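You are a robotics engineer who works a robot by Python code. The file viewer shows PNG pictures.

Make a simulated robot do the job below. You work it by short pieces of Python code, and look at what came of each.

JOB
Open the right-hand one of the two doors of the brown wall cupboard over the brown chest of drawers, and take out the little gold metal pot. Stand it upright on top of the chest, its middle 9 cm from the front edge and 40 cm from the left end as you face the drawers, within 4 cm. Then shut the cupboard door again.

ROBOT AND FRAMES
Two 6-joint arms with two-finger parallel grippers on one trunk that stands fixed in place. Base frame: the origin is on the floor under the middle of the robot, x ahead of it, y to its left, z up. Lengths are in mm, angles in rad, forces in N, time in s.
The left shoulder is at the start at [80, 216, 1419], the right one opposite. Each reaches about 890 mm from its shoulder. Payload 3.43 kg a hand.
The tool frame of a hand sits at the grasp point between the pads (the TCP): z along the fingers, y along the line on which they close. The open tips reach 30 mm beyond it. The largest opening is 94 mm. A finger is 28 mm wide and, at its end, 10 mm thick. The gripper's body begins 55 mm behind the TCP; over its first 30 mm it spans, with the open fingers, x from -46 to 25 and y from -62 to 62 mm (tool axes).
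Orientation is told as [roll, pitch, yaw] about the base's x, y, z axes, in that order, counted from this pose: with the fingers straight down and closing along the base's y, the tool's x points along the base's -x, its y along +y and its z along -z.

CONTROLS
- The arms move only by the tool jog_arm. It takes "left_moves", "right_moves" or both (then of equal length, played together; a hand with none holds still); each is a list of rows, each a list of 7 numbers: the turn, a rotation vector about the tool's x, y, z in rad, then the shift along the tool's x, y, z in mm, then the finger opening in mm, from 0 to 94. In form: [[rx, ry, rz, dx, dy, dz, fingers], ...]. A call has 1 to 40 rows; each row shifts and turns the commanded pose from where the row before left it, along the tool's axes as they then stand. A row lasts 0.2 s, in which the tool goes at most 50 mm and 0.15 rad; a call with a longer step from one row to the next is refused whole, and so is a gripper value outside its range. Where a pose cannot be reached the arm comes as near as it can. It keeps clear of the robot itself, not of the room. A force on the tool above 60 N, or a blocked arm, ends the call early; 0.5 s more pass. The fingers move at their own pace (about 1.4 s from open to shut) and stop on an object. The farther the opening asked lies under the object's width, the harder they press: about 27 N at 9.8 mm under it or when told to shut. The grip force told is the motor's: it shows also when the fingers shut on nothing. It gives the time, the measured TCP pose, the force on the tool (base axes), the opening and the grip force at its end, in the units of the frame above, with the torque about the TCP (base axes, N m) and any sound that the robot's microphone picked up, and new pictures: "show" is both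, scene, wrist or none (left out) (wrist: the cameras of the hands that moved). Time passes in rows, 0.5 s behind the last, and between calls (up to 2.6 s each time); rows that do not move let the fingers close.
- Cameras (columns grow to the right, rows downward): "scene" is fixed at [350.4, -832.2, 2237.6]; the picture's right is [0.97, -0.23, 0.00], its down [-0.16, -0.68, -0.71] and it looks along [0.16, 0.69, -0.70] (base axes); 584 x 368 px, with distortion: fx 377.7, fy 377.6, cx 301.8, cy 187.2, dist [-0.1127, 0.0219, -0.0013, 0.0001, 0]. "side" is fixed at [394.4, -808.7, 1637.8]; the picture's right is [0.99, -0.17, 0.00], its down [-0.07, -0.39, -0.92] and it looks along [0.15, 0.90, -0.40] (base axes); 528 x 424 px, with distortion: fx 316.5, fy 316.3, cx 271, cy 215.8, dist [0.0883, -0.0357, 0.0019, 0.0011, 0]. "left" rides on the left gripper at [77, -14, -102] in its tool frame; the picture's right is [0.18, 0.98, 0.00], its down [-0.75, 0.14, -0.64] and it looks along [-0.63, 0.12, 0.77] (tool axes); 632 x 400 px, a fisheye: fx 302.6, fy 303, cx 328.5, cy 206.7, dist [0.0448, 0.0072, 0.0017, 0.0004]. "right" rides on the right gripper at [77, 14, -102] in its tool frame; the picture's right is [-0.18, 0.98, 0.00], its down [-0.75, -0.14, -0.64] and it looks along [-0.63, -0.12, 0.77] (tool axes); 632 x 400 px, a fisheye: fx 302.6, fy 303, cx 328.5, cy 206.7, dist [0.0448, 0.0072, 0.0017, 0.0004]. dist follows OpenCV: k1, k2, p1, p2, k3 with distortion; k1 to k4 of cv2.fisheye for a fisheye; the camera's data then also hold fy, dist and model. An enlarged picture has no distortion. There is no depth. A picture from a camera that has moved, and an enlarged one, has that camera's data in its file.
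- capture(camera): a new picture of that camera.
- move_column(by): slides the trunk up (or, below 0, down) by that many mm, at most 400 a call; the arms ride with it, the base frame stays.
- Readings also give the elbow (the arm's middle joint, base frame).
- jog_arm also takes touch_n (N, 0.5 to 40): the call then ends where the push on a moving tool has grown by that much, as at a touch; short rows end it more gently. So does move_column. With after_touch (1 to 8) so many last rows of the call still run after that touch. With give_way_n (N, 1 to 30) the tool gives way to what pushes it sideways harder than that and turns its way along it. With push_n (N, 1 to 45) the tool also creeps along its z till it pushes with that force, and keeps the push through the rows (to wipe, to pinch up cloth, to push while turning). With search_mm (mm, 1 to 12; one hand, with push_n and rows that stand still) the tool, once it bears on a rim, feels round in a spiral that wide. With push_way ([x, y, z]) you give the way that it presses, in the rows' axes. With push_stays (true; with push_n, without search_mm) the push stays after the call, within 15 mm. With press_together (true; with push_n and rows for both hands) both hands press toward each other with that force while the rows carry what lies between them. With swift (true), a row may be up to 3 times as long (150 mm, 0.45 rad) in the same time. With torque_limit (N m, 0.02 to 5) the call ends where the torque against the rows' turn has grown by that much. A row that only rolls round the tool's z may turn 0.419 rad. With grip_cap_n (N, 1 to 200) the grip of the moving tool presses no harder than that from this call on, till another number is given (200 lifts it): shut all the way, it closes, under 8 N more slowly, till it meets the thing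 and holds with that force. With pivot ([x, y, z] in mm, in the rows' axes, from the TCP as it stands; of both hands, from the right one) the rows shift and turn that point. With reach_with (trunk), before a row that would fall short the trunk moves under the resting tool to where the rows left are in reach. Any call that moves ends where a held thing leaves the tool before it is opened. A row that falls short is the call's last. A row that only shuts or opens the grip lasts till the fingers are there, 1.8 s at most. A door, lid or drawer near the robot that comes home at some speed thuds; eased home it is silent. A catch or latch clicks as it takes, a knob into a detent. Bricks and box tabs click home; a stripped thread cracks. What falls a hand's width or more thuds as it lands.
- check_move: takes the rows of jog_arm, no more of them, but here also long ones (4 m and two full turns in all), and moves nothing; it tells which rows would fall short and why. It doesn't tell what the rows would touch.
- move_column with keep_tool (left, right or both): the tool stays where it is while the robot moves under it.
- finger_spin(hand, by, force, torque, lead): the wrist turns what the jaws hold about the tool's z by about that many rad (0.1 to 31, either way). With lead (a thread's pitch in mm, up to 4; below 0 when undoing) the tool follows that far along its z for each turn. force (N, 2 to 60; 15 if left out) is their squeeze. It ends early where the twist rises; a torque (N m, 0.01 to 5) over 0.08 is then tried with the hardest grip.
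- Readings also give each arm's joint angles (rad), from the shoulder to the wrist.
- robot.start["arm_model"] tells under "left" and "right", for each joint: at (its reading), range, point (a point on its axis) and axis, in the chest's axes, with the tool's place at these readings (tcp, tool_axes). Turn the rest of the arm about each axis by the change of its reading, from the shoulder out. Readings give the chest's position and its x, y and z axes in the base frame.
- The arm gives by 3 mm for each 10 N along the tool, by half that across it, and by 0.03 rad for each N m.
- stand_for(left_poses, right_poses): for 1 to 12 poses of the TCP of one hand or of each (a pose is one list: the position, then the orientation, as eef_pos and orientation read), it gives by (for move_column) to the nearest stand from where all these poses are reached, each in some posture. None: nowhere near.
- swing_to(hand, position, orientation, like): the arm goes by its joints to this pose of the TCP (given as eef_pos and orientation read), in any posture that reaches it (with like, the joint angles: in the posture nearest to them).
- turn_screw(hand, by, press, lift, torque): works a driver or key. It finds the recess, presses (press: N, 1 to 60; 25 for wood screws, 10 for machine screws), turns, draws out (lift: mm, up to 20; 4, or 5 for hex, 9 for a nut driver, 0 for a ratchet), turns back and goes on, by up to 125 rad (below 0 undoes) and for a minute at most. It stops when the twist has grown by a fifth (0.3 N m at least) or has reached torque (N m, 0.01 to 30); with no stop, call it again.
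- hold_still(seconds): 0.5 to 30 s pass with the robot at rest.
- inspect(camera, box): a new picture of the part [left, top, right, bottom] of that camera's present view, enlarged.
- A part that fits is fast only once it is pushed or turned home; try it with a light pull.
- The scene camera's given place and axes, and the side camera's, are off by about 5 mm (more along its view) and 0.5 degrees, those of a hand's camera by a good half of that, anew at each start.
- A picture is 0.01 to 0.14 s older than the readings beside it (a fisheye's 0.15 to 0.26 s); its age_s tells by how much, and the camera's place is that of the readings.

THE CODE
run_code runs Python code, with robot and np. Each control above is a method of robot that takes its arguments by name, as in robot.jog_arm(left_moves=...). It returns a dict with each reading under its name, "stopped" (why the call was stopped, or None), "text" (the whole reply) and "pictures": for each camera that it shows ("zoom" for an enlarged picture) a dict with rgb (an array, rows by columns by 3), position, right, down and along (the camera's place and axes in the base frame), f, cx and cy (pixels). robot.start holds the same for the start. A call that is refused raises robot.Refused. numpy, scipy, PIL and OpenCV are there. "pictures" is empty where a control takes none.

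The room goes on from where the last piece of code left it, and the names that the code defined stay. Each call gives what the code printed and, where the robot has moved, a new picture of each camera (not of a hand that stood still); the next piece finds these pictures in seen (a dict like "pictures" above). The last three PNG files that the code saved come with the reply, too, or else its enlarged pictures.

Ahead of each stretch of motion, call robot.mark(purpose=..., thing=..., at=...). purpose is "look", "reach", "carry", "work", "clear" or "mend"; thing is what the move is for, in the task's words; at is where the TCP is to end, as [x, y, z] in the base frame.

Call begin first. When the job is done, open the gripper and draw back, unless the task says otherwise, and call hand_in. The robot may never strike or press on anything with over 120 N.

Request:
begin()

```text
The code runs in /workdir/runs/start0.
clock: 0.0
left_eef_pos: [280.2, 199.2, 920.1]
left_orientation: [1.671, -1.5, -1.731]
left_wrist_force: [-0.3, 0.9, 0.0]
left_moment: [-0.04, 0.03, 0.02]
left_finger_gap: 94.0
left_grasp_force: 0.0
left_joint angles: [-0.391, -0.787, 0.0, 1.717, 0.513, 0.712, -0.471]
left_elbow: [-132.0, 304.8, 1138.8]
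right_eef_pos: [278.4, -171.0, 924.1]
right_orientation: [-1.869, -1.484, 2.095]
right_wrist_force: [0.1, 0.6, -0.8]
right_moment: [-0.01, 0.04, -0.01]
right_finger_gap: 94.0
right_grasp_force: 0.0
right_joint angles: [-0.614, -0.789, 0.0, 1.726, 0.592, 0.747, -0.552]
right_elbow: [-108.3, -350.8, 1134.8]
trunk travel left (down, up): [-750.0, 90.0]
chest position: [-7.6, -5.8, 1419.8]
chest axes: [[1.0, 0.0027, 0.0042], [-0.0027, 1.0, 0.0048], [-0.0042, -0.0048, 1.0]]
at 0 s; pictures: scene, right, left, side
```

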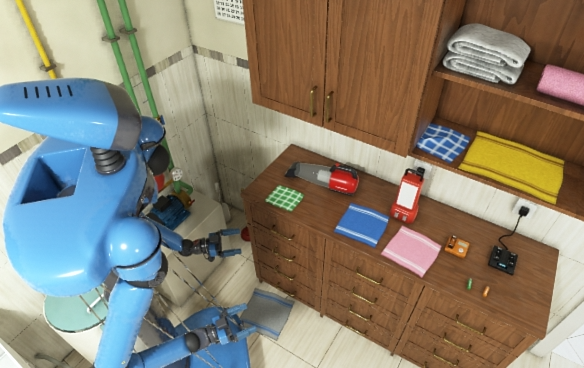

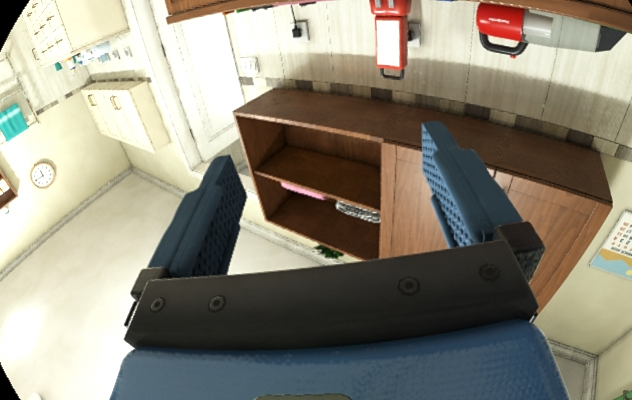

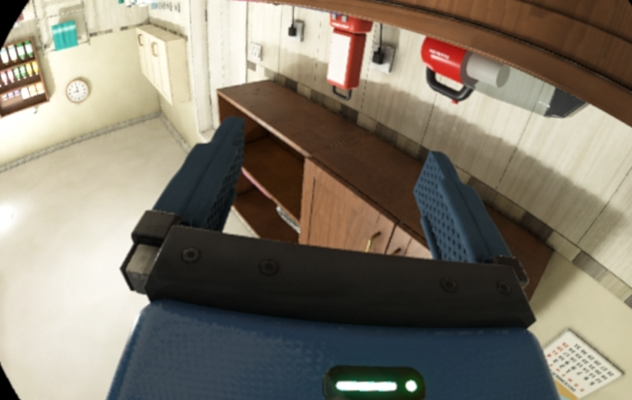

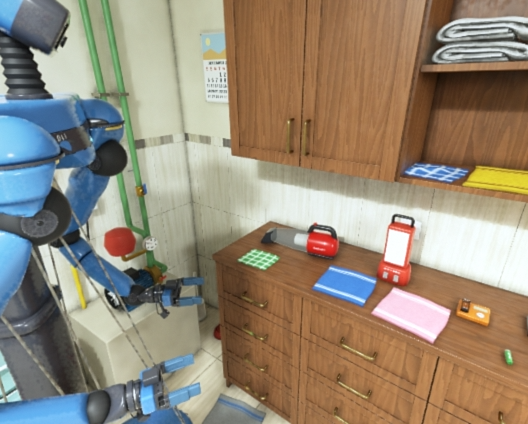

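```python
import numpy as np, cv2, pprint
from PIL import Image
s=robot.start
print(s.keys())
for k,v in s['pictures'].items():
    print(k,{a:(b if a!='rgb' else b.shape) for a,b in v.items()})
pprint.pprint(s['arm_model'])
def sv(p,name,sc=1):
    im=Image.fromarray(np.asarray(p['rgb']).astype(np.uint8))
    if sc!=1: im=im.resize((int(im.width*sc),int(im.height*sc)),Image.LANCZOS)
    im.save(name)
sv(s['pictures']['scene'],'scene.png',2.5)
sv(s['pictures']['side'],'side.png',2.5)
```

```text
dict_keys(['stopped', 'text', 'clock', 'left_eef_pos', 'left_orientation', 'left_wrist_force', 'left_moment', 'left_finger_gap', 'left_grasp_force', 'left_joint angles', 'left_elbow', 'right_eef_pos', 'right_orientation', 'right_wrist_force', 'right_moment', 'right_finger_gap', 'right_grasp_force', 'right_joint angles', 'right_elbow', 'trunk travel left (down, up)', 'chest position', 'chest axes', 'pictures', 'arm_model'])
scene {'position': array([ 350.4, -832.2, 2237.6]), 'right': array([ 0.973, -0.231,  0.   ]), 'down': array([-0.1625, -0.6845, -0.7107]), 'along': array([ 0.1641,  0.6914, -0.7035]), 'f': 377.7, 'cx': 301.8, 'cy': 187.2, 'fy': 377.6, 'dist': array([-1.127e-01,  2.190e-02, -1.300e-03,  1.000e-04,  0.000e+00]), 'model': 'radial', 'age_s': 0.087, 'rgb': (368, 584, 3)}
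right {'position': array([ 178.6, -185.9,  842.2]), 'right': array([-0.2272,  0.9684,  0.103 ]), 'down': array([-0.6258, -0.2262,  0.7465]), 'along': array([0.7461, 0.1052, 0.6574]), 'f': 302.6, 'cx': 328.5, 'cy': 206.7, 'fy': 303.0, 'dist': array([0.0448, 0.0072, 0.0017, 0.0004]), 'model': 'fisheye', 'age_s': 0.235, 'rgb': (400, 632, 3)}
left {'position': array([178.7, 196.6, 840.7]), 'right': array([ 0.0638,  0.9916, -0.1132]), 'down': array([-0.6417,  0.1276,  0.7562]), 'along': array([0.7643, 0.0244, 0.6445]), 'f': 302.6, 'cx': 328.5, 'cy': 206.7, 'fy': 303.0, 'dist': array([0.0448, 0.0072, 0.0017, 0.0004]), 'model': 'fisheye', 'age_s': 0.211, 'rgb': (400, 632, 3)}
side {'position': array([ 394.4, -808.7, 1637.8]), 'right': array([ 0.9859, -0.1675,  0.    ]), 'down': array([-0.0669, -0.3936, -0.9168]), 'along': array([ 0.1536,  0.9039, -0.3992]), 'f': 316.5, 'cx': 271.0, 'cy': 215.8, 'fy': 316.3, 'dist': array([ 0.0883, -0.0357,  0.0019,  0.0011,  0.    ]), 'model': 'radial', 'age_s': 0.042, 'rgb': (424, 528, 3)}
{'left': {'at': [-0.3913, -0.78784, 0.0, 1.71705, 0.51348, 0.71244, -0.47054],
          'axis': [[0.0042, 0.0048, 1.0],
                   [-0.3814, -0.9244, 0.0061],
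                   [0.0, 0.0, 0.0],
                   [-0.3814, -0.9244, 0.0061],
                   [-0.738, 0.3084, 0.6002],
                   [-0.0587, -0.9154, 0.3982],
                   [-0.9979, 0.0643, 0.0008]],
          'point': [[86.3, 223.1, 99.9],
                    [85.9, 222.6, -1.9],
                    [14.3, 251.6, -78.5],
                    [-128.6, 309.2, -283.3],
                    [-74.2, 286.2, -373.9],
                    [85.1, 219.6, -503.5],
                    [155.0, 215.1, -503.6]],
          'range': [[-1.8675, 1.8675],
                    [-1.15192, 2.16421],
                    [0.0, 0.0],
                    [0.03491, 2.56563],
                    [-2.86234, 2.86234],
                    [-2.00713, 2.00713],
                    [-3.00197, 3.00197]],
          'slides': [False, False, False, False, False, False, False],
          'tcp': [289.7, 206.4, -503.7],
          'tool_axes': [[0.0031, 0.0608, -0.9981],
                        [0.0643, 0.9961, 0.0608],
                        [0.9979, -0.0643, -0.0008]]},
 'right': {'at': [-0.61505, -0.78854, 0.0, 1.72561, 0.59219, 0.747, -0.55205],
           'axis': [[-0.0042, -0.0048, -1.0],
                    [0.5771, -0.8167, 0.0015],
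                    [0.0, 0.0, 0.0],
                    [0.5771, -0.8167, 0.0015],
                    [0.6556, 0.4622, -0.5971],
                    [0.2071, -0.8705, -0.4465],
                    [0.9744, 0.2243, 0.0146]],
           'point': [[86.4, -208.2, 102.0],
                     [85.9, -208.7, 0.1],
                     [22.6, -253.6, -76.0],
                     [-103.9, -343.3, -280.2],
                     [-55.3, -309.2, -370.5],
                     [86.3, -209.3, -499.5],
                     [154.5, -193.6, -498.4]],
           'range': [[-1.8675, 1.8675],
                     [-1.15192, 2.16421],
                     [0.0, 0.0],
                     [0.03491, 2.56563],
                     [-2.86234, 2.86234],
                     [-2.00713, 2.00713],
                     [-3.00197, 3.00197]],
           'slides': [False, False, False, False, False, False, False],
           'tcp': [286.0, -163.4, -496.5],
           'tool_axes': [[0.0342, -0.0835, -0.9959],
                         [-0.2221, 0.9709, -0.089],
                         [0.9744, 0.2243, 0.0146]]}}
at 0 s; pictures: scene.png, side.png
```

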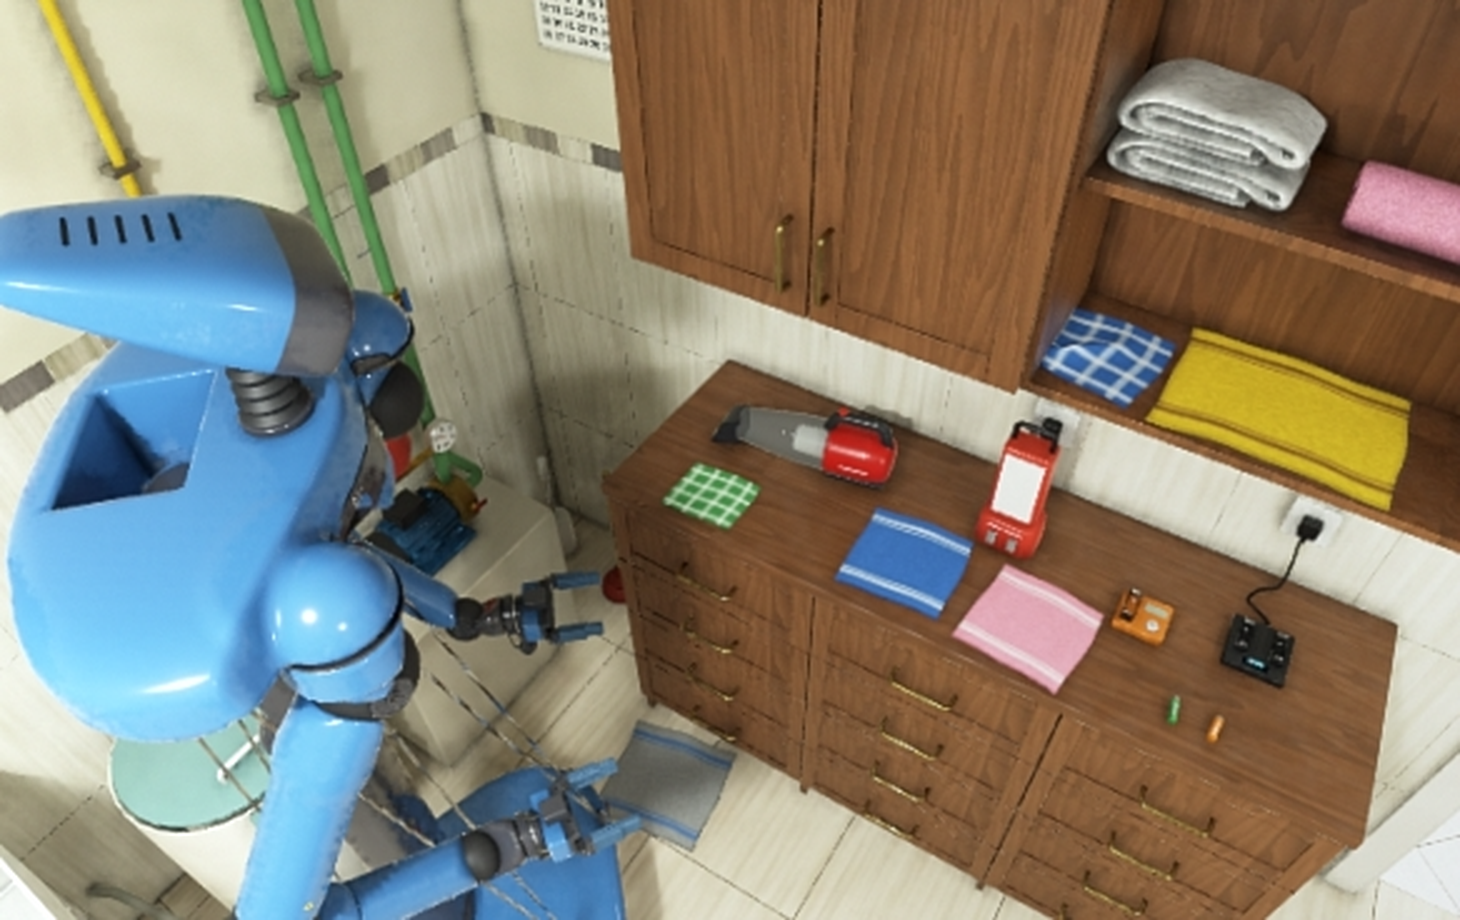

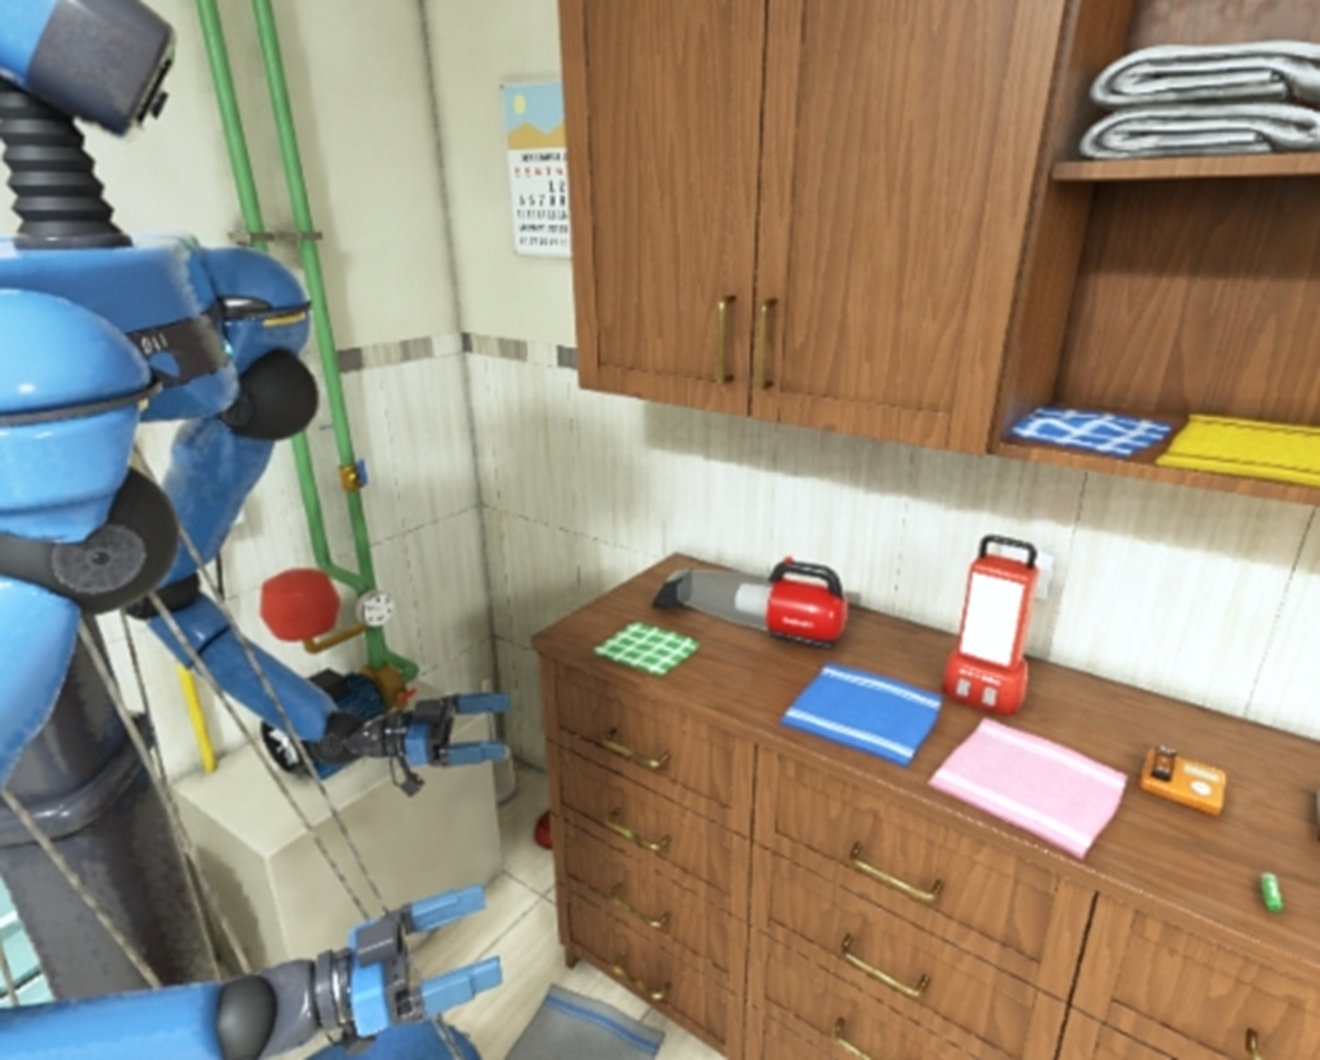

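```python
from scipy.spatial.transform import Rotation as Rot
def ray(p,u,v):
    f=p['f']; fy=p.get('fy',f) or f
    K=np.array([[f,0,p['cx']],[0,fy,p['cy']],[0,0,1.]])
    pt=np.array([[[u,v]]],float)
    m=p.get('model'); d=p.get('dist')
    if d is None or m is None: x,y=(u-p['cx'])/f,(v-p['cy'])/fy
    elif m=='fisheye':
        xd,yd=(u-p['cx'])/f,(v-p['cy'])/fy
        td=np.hypot(xd,yd); t=td
        for _ in range(30):
            g=t*(1+d[0]*t**2+d[1]*t**4+d[2]*t**6+d[3]*t**8)-td
            t-=g/(1+3*d[0]*t**2+5*d[1]*t**4+7*d[2]*t**6+9*d[3]*t**8)
        c=np.array([np.sin(t)*xd/max(td,1e-9),np.sin(t)*yd/max(td,1e-9),np.cos(t)])
        D=c[0]*np.array(p['right'])+c[1]*np.array(p['down'])+c[2]*np.array(p['along'])
        return np.array(p['position'],float),D/np.linalg.norm(D)
    else:
        x,y=cv2.undistortPointsIter(pt,K,np.array(d,float),None,None,(3,100,1e-9))[0,0]
    D=x*np.array(p['right'])+y*np.array(p['down'])+np.array(p['along'])
    return np.array(p['position'],float),D/np.linalg.norm(D)
def proj(p,X):
    X=np.atleast_2d(np.array(X,float))-np.array(p['position'])
    c=np.stack([X@np.array(p['right']),X@np.array(p['down']),X@np.array(p['along'])],1)
    f=p['f']; fy=p.get('fy',f) or f; m=p.get('model'); d=p.get('dist')
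    if d is None or m is None: xy=c[:,:2]/c[:,2:]
    elif m=='fisheye':
        r=np.hypot(c[:,0],c[:,1]); t=np.arctan2(r,c[:,2]); td=t*(1+d[0]*t**2+d[1]*t**4+d[2]*t**6+d[3]*t**8)
        xy=c[:,:2]*(td/np.maximum(r,1e-9))[:,None]
    else:
        xy=cv2.projectPoints(c,np.zeros(3),np.zeros(3),np.eye(3),np.array(d,float))[0][:,0]
    return np.stack([xy[:,0]*f+p['cx'],xy[:,1]*fy+p['cy']],1)
def tri(*rs):
    A=np.zeros((3,3));b=np.zeros(3)
    for o,d in rs:
        M=np.eye(3)-np.outer(d,d);A+=M;b+=M@o
    X=np.linalg.solve(A,b)
    return X.round(1),[round(float(np.linalg.norm(np.cross(X-o,d))),1) for o,d in rs]
def onz(r,z): o,d=r; return o+d*(z-o[2])/d[2]
def onpl(r,P,n): o,d=r; return o+d*((np.array(P)-o)@n)/(d@n)
Z={}
def zoom(cam,box,name,sc=1):
    r=robot.inspect(camera=cam,box=box); p=r['pictures']['zoom']; Z[name]=p; sv(p,name+'.png',sc); return p
a=zoom('scene',[290,70,360,135],'h_sc'); b=zoom('side',[265,105,335,175],'h_sd')
print({k:(v if k!='rgb' else v.shape) for k,v in a.items()})
print({k:(v if k!='rgb' else v.shape) for k,v in b.items()})
sc=s['pictures']['scene']; sd=s['pictures']['side']
def T(a,b): return tri(ray(sc,(a[0]+.5)/2.5-.5,(a[1]+.5)/2.5-.5),ray(sd,(b[0]+.5)/2.5-.5,(b[1]+.5)/2.5-.5))
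print('chest FL',T((604,479),(531,639)))
print('chest BL',T((730,361),(676,553)))
print('door L bottom left',T((632,257),(580,387)))
print('door mid bottom',T((807,317),(749,416)))
print('door R bottom right',T((1016,391),(987,453)))
print('handle R top',T((823,236),(765,303)))
print('handle R bot',T((818,303),(760,387)))
```

```text
{'position': array([ 350.4, -832.2, 2237.6]), 'right': array([ 0.973, -0.231,  0.   ]), 'down': array([-0.1625, -0.6845, -0.7107]), 'along': array([ 0.1641,  0.6914, -0.7035]), 'f': 2117.2, 'cx': 160.2, 'cy': 665.2, 'age_s': 0.087, 'rgb': (372, 584, 3)}
{'position': array([ 394.4, -808.7, 1637.8]), 'right': array([ 0.9859, -0.1675,  0.    ]), 'down': array([-0.0669, -0.3936, -0.9168]), 'along': array([ 0.1536,  0.9039, -0.3992]), 'f': 1938.8, 'cx': 87.2, 'cy': 673.8, 'age_s': 0.042, 'rgb': (425, 528, 3)}
chest FL (array([348.8, 592.7, 828.8]), [13.7, 13.7])
chest BL (array([688.3, 892.6, 854. ]), [10.2, 10.2])
door L bottom left (array([ 467.1,  659.4, 1312.7]), [7.4, 7.4])
door mid bottom (array([ 726.1,  411. , 1310.3]), [8.1, 8.1])
door R bottom right (array([ 990.3,  153.5, 1311. ]), [5.8, 5.8])
handle R top (array([ 731.4,  365.4, 1490.7]), [8.1, 8.1])
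handle R bot (array([ 730.4,  368.8, 1366.4]), [8.0, 8.0])
at 0 s; pictures: h_sc.png, h_sd.png
```

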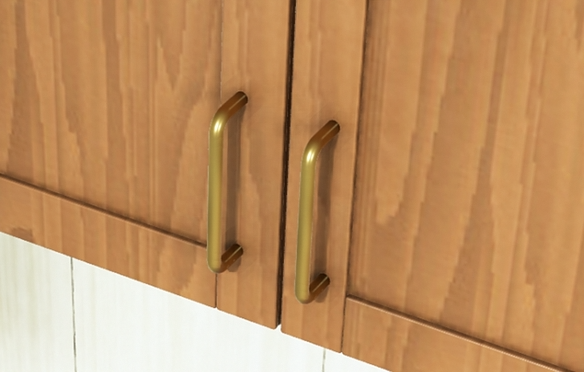

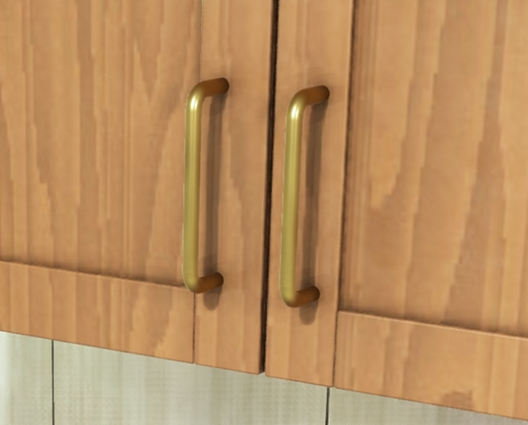

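```python
a=zoom('scene',[225,125,345,225],'c_sc'); b=zoom('side',[195,205,315,300],'c_sd')
r=zoom('right',[330,60,632,300],'r0')
```

```text
at 0 s; pictures: c_sc.png, c_sd.png, r0.png
```

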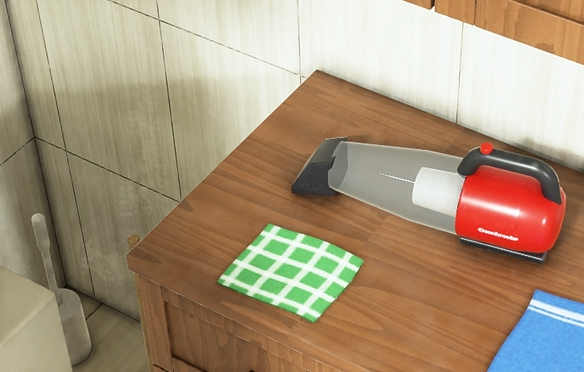

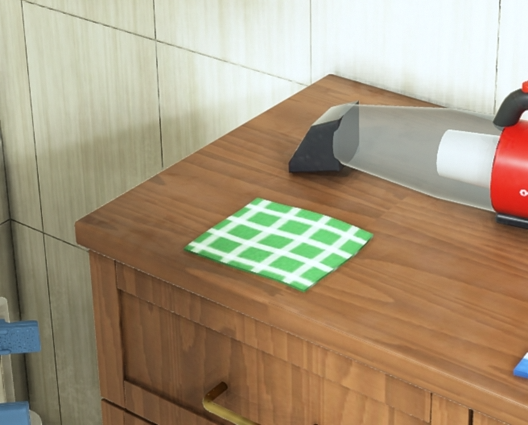

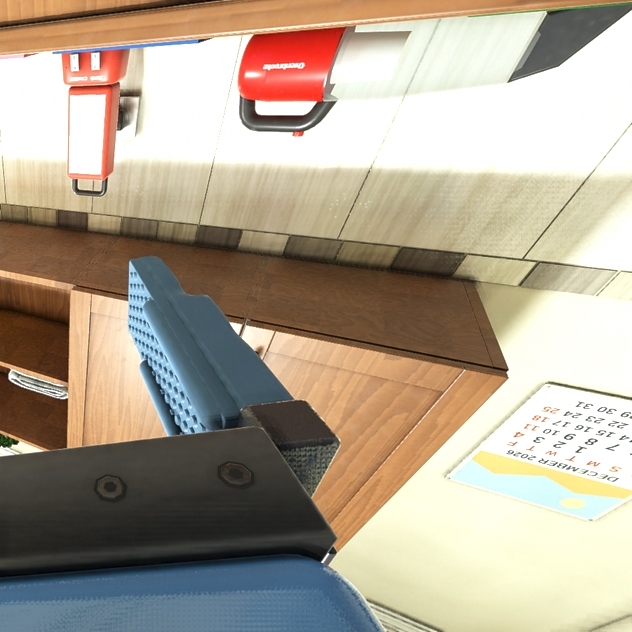

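```python
a=zoom('scene',[370,120,450,190],'d_sc'); b=zoom('side',[355,145,435,215],'d_sd')
r=zoom('left',[190,60,450,280],'l0')
```

```text
at 0 s; pictures: d_sc.png, d_sd.png, l0.png
```

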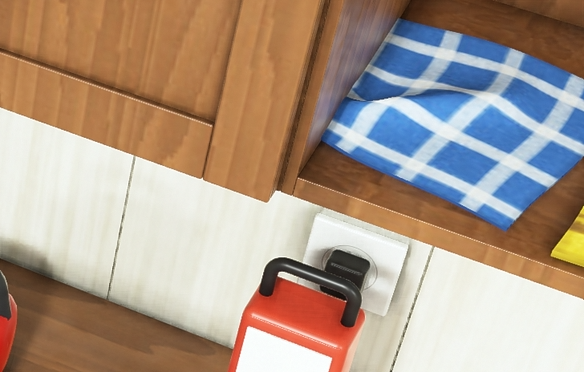

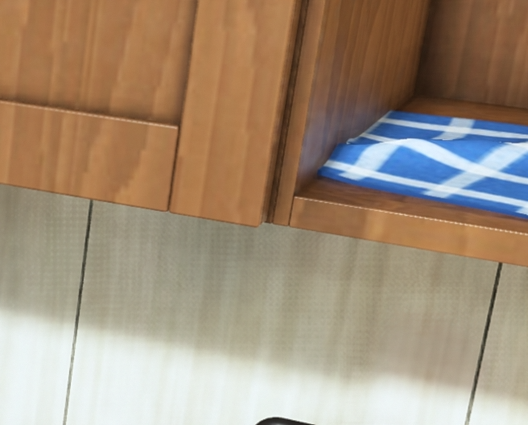

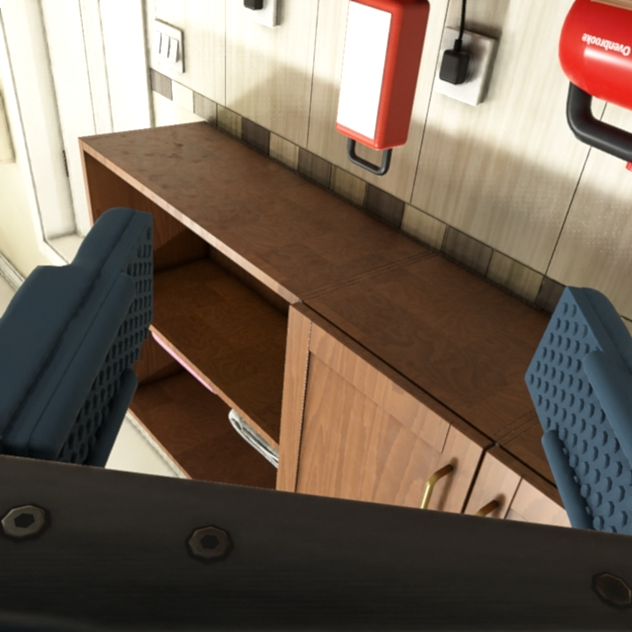

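```python
a=zoom('scene',[180,215,280,355],'g_sc'); b=zoom('side',[125,265,225,424],'g_sd')
```

```text
at 0 s; pictures: g_sc.png, g_sd.png
```

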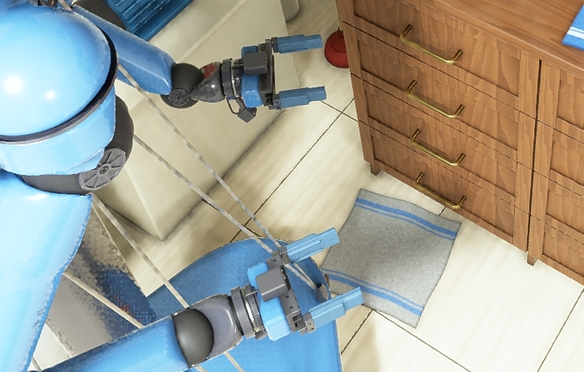

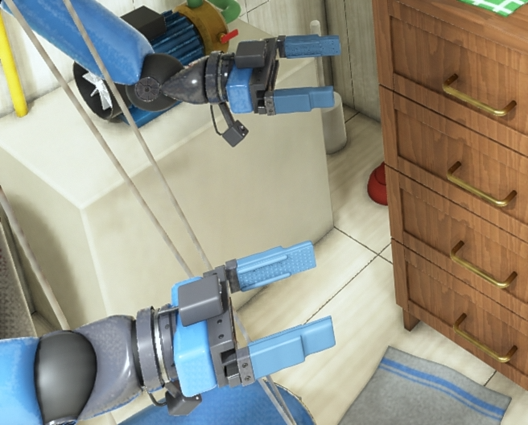

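```python
from scipy.optimize import least_squares
R0=np.diag([-1.,1,-1])
def o2R(o): return Rot.from_euler('xyz',o).as_matrix()@R0
def R2o(R): return Rot.from_matrix(R@R0.T).as_euler('xyz')
RL=o2R(s['left_orientation']);RR=o2R(s['right_orientation']);print(RL.round(3),RR.round(3))
PL=np.array(s['left_eef_pos']);PR=np.array(s['right_eef_pos'])
tips={'LL':PL+RL@[0,52,30],'LR':PL+RL@[0,-52,30],'RL':PR+RR@[0,52,30],'RR':PR+RR@[0,-52,30]}
for k,X in tips.items(): print(k,X.round(),proj(Z['g_sc'],X).round(1),proj(Z['g_sd'],X).round(1))
Z['R0']=s['pictures']['right'];Z['L0']=s['pictures']['left'];Z['SC']=sc;Z['SD']=sd
camof={'h_sc':'sc','c_sc':'sc','d_sc':'sc','g_sc':'sc','h_sd':'sd','c_sd':'sd','d_sd':'sd','g_sd':'sd','r0':'r','l0':'l','R0':'r','L0':'l','SC':'sc','SD':'sd'}
obs={
 'hR_topfoot':[('h_sc',333,127),('h_sd',323,93)],
 'hR_botfoot':[('h_sc',323,281),('h_sd',313,294),('l0',450,468)],
 'hL_topfoot':[('h_sc',241,98),('h_sd',222,85)],
 'hL_botfoot':[('h_sc',236,250),('h_sd',217,280),('l0',496,502)],
 'dR_BL':[('h_sc',281,331),('h_sd',266,375),('l0',486,449)],
 'dL_BR':[('h_sc',277,329),('h_sd',260,374),('l0',491,452),('r0',247,325)],
 'dR_BR':[('d_sc',268,201),('d_sd',260,226),('l0',291,305),('r0',72,290)],
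 'dR_panelBR':[('d_sc',213,124),('d_sd',178,126),('l0',309,349),('r0',90,311)],
 'dR_panelBL':[('h_sc',346,295),('h_sd',338,311),('l0',444,451)],
 'dL_BL':[('r0',507,377),('SC',252.5,102.5),('SD',231.7,154.5)],
 'chFL':[('c_sc',127,256),('c_sd',76,222)],
 'chBL':[('c_sc',318,69),('c_sd',331,74)],
 'gr1':[('c_sc',269,224),('c_sd',257,198)],
 'gr2':[('c_sc',364,260),('c_sd',373,234)],
 'gr3':[('c_sc',314,322),('c_sd',305,291)],
 'gr4':[('c_sc',218,281),('c_sd',185,249)],
 'dh1':[('g_sc',409,28),('g_sd',453,77)],
 'dh2':[('g_sc',461,53),('g_sd',512,108)],
 'vacbtn':[('c_sc',487,146),('r0',298,136)],
 'LL':[('g_sc',322,41),('g_sd',340,45)],
 'LR':[('g_sc',325,93),('g_sd',333,96)],
 'RL':[('g_sc',338,236),('g_sd',315,255)],
 'RR':[('g_sc',361,296),('g_sd',333,332)],
}
def corr(p,c):
    q=dict(p);Rm=Rot.from_rotvec(c[:3]).as_matrix()
    for k in('right','down','along'): q[k]=Rm@np.array(p[k])
    q['position']=np.array(p['position'])+c[3:];return q
cams=['sc','sd','r','l']
def BA(obs,fixed):
    names=[k for k in obs if k not in fixed]
    X0=[tri(*[ray(Z[n],u,v) for n,u,v in obs[k]])[0] for k in names]
    def res(x):
        C={c:x[6*i:6*i+6]*np.array([1e-3]*3+[1]*3) for i,c in enumerate(cams)}
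        P={k:x[6*len(cams)+3*i:6*len(cams)+3*i+3] for i,k in enumerate(names)};P.update(fixed)
        r=[]
        for k,l in obs.items():
            for n,u,v in l:
                p=corr(Z[n],C[camof[n]]);o,d=ray(p,u,v);e=np.cross(d,P[k]-o)
                sg=1.5 if k not in fixed else 2.5
                if n in('SC','SD','R0','L0'): sg=3
                r+=list(e/sg)
        for c in cams:
            w=1 if c in('sc','sd') else .6
            r+=list(C[c][:3]/(0.006*w))+list(C[c][3:]/(4*w))
        return np.array(r)
    x0=np.r_[np.zeros(6*len(cams)),np.ravel(X0)]
    o=least_squares(res,x0)
    x=o.x
    C={c:x[6*i:6*i+6]*np.array([1e-3]*3+[1]*3) for i,c in enumerate(cams)}
    P={k:x[6*len(cams)+3*i:6*len(cams)+3*i+3] for i,k in enumerate(names)};P.update(fixed)
    for k,l in obs.items():
        print(k,P[k].round(1),[round(float(np.linalg.norm(np.cross(ray(corr(Z[n],C[camof[n]]),u,v)[1],P[k]-corr(Z[n],C[camof[n]])['position']))),1) for n,u,v in l])
    print({c:(C[c][:3].round(4),C[c][3:].round(1)) for c in cams},o.cost)
    return C,P
C,P=BA(obs,tips)
```

```text
[[ 0.011  0.06   0.998]
 [ 0.07   0.996 -0.06 ]
 [-0.997  0.07   0.007]] [[ 0.043 -0.222  0.974]
 [-0.075  0.971  0.225]
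 [-0.996 -0.083  0.025]]
LL [313. 249. 924.] [[315.3  44. ]] [[341.2  40.1]]
LR [307. 146. 917.] [[319.1  95.2]] [[335.1  91.1]]
RL [ 296. -114.  921.] [[331.6 236.7]] [[316.7 247.4]]
RR [ 319. -215.  929.] [[356.4 295.7]] [[336.4 323.4]]
hR_topfoot [ 738.8  355.3 1501.6] [0.0, 0.0]
hR_botfoot [ 738.1  354.6 1380.9] [0.0, 0.2, 0.3]
hL_topfoot [ 688.8  405.4 1501.6] [0.3, 0.3]
hL_botfoot [ 689.2  405.5 1380.4] [0.9, 0.5, 1.4]
dR_BL [ 716.9  381.1 1323.5] [0.3, 0.3, 0.7]
dL_BR [ 713.6  385.5 1323.7] [1.9, 1.0, 1.6, 1.7]
dR_BR [ 969.2  128.8 1324.7] [0.7, 1.1, 1.0, 0.8]
dR_panelBR [ 933.9  163.1 1372. ] [1.1, 1.6, 0.5, 2.2]
dR_panelBL [ 753.5  346.8 1370.9] [0.9, 0.9, 1.6]
dL_BL [ 462.3  636.5 1325.3] [0.5, 1.9, 1.2]
chFL [342.9 528.5 877.1] [0.6, 0.6]
chBL [679.9 870.4 875.1] [0.2, 0.2]
gr1 [541.  541.1 881.1] [0.3, 0.3]
gr2 [652.7 443.3 881.4] [0.0, 0.0]
gr3 [565.5 352.4 878.3] [0.8, 0.8]
gr4 [455.3 454.9 876.2] [0.0, 0.0]
dh1 [481.7 395.2 742.2] [0.3, 0.3]
dh2 [571.3 326.4 720.9] [1.6, 1.6]
vacbtn [ 821.4  464.2 1033.9] [0.4, 0.4]
LL [313.2 249.2 924. ] [2.2, 1.8]
LR [307.  145.6 916.7] [1.2, 1.2]
RL [ 296.1 -113.7  920.6] [1.0, 1.5]
RR [ 319.2 -214.8  929.2] [3.0, 1.4]
{'sc': (array([-0.0004,  0.0038,  0.0055]), array([-0.3,  2.7, -3.4])), 'sd': (array([ 0.0039, -0.0017, -0.0014]), array([ 1.1, -0.9,  3.6])), 'r': (array([-0.0034, -0.0002,  0.0007]), array([ 0.2,  0.8, -0.8])), 'l': (array([ 0.0016, -0.0005, -0.0009]), array([-0.6, -1.1,  0.1]))} 13.767897087424815
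at 0 s; pictures: none, as the robot has not moved
```

```python
U=P['dR_BR']-P['dL_BL'];U[2]=0;U/=np.linalg.norm(U);N=np.array([-U[1],U[0],0]);EZ=np.array([0,0,1.])
F=np.stack([U,N,EZ],1)
def fb(X): return (np.array(X)@F)
def bf(a,b,z): return F@np.array([a,b,z],float)
print(U,N)
for k in P: print(k,fb(P[k]).round(1))
def cz(n): return corr(Z[n],C[camof[n]])
a=zoom('scene',[318,86,340,128],'hb_sc'); b=zoom('side',[294,114,318,162],'hb_sd')
camof['hb_sc']='sc';camof['hb_sd']='sd'
from PIL import ImageDraw
def overlay(p,pts,name,sc=2,lines=()):
    im=Image.fromarray(np.asarray(p['rgb']).astype(np.uint8)).resize((p['rgb'].shape[1]*sc,p['rgb'].shape[0]*sc),Image.LANCZOS)
    d=ImageDraw.Draw(im)
    if len(pts):
        for u,v in proj(p,pts):
            u=(u+.5)*sc-.5;v=(v+.5)*sc-.5;d.ellipse([u-2,v-2,u+2,v+2],fill=(255,0,255))
    for L in lines:
        q=(proj(p,L)+.5)*sc-.5; d.line([tuple(x) for x in q],fill=(0,255,255))
    im.save(name)
ah=fb(P['hR_botfoot'])[0];bh=fb(P['hR_botfoot'])[1]
pts=[bf(ah,bh-d,z) for d in (0,10,20,30,40) for z in (1381,1501.5)]
overlay(cz('hb_sc'),pts,'o1.png');overlay(cz('hb_sd'),pts,'o2.png');overlay(cz('l0'),pts,'o3.png')
```

```text
[ 0.70656871 -0.70764444  0.        ] [0.70764444 0.70656871 0.        ]
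hR_topfoot [ 270.6  773.8 1501.6]
hR_botfoot [ 270.6  772.9 1380.9]
hL_topfoot [ 199.8  773.9 1501.6]
hL_botfoot [ 200.   774.2 1380.4]
dR_BL [ 236.8  776.6 1323.5]
dL_BR [ 231.4  777.4 1323.7]
dR_BR [ 593.6  776.9 1324.7]
dR_panelBR [ 544.4  776.1 1372. ]
dR_panelBL [ 287.   778.3 1370.9]
dL_BL [-123.7  776.9 1325.3]
chFL [-131.7  616.1  877.1]
chBL [-135.5 1096.1  875.1]
gr1 [-7.000e-01  7.652e+02  8.811e+02]
gr2 [147.5 775.1 881.4]
gr3 [150.2 649.2 878.3]
gr4 [-2.000e-01  6.437e+02  8.762e+02]
dh1 [ 60.7 620.1 742.2]
dh2 [172.7 634.9 720.9]
vacbtn [ 251.9  909.2 1033.9]
LL [ 45.  397.7 924. ]
LR [113.9 320.2 916.7]
RL [289.7 129.1 920.6]
RR [377.5  74.1 929.2]
at 0 s; pictures: o1.png, o2.png, o3.png
```

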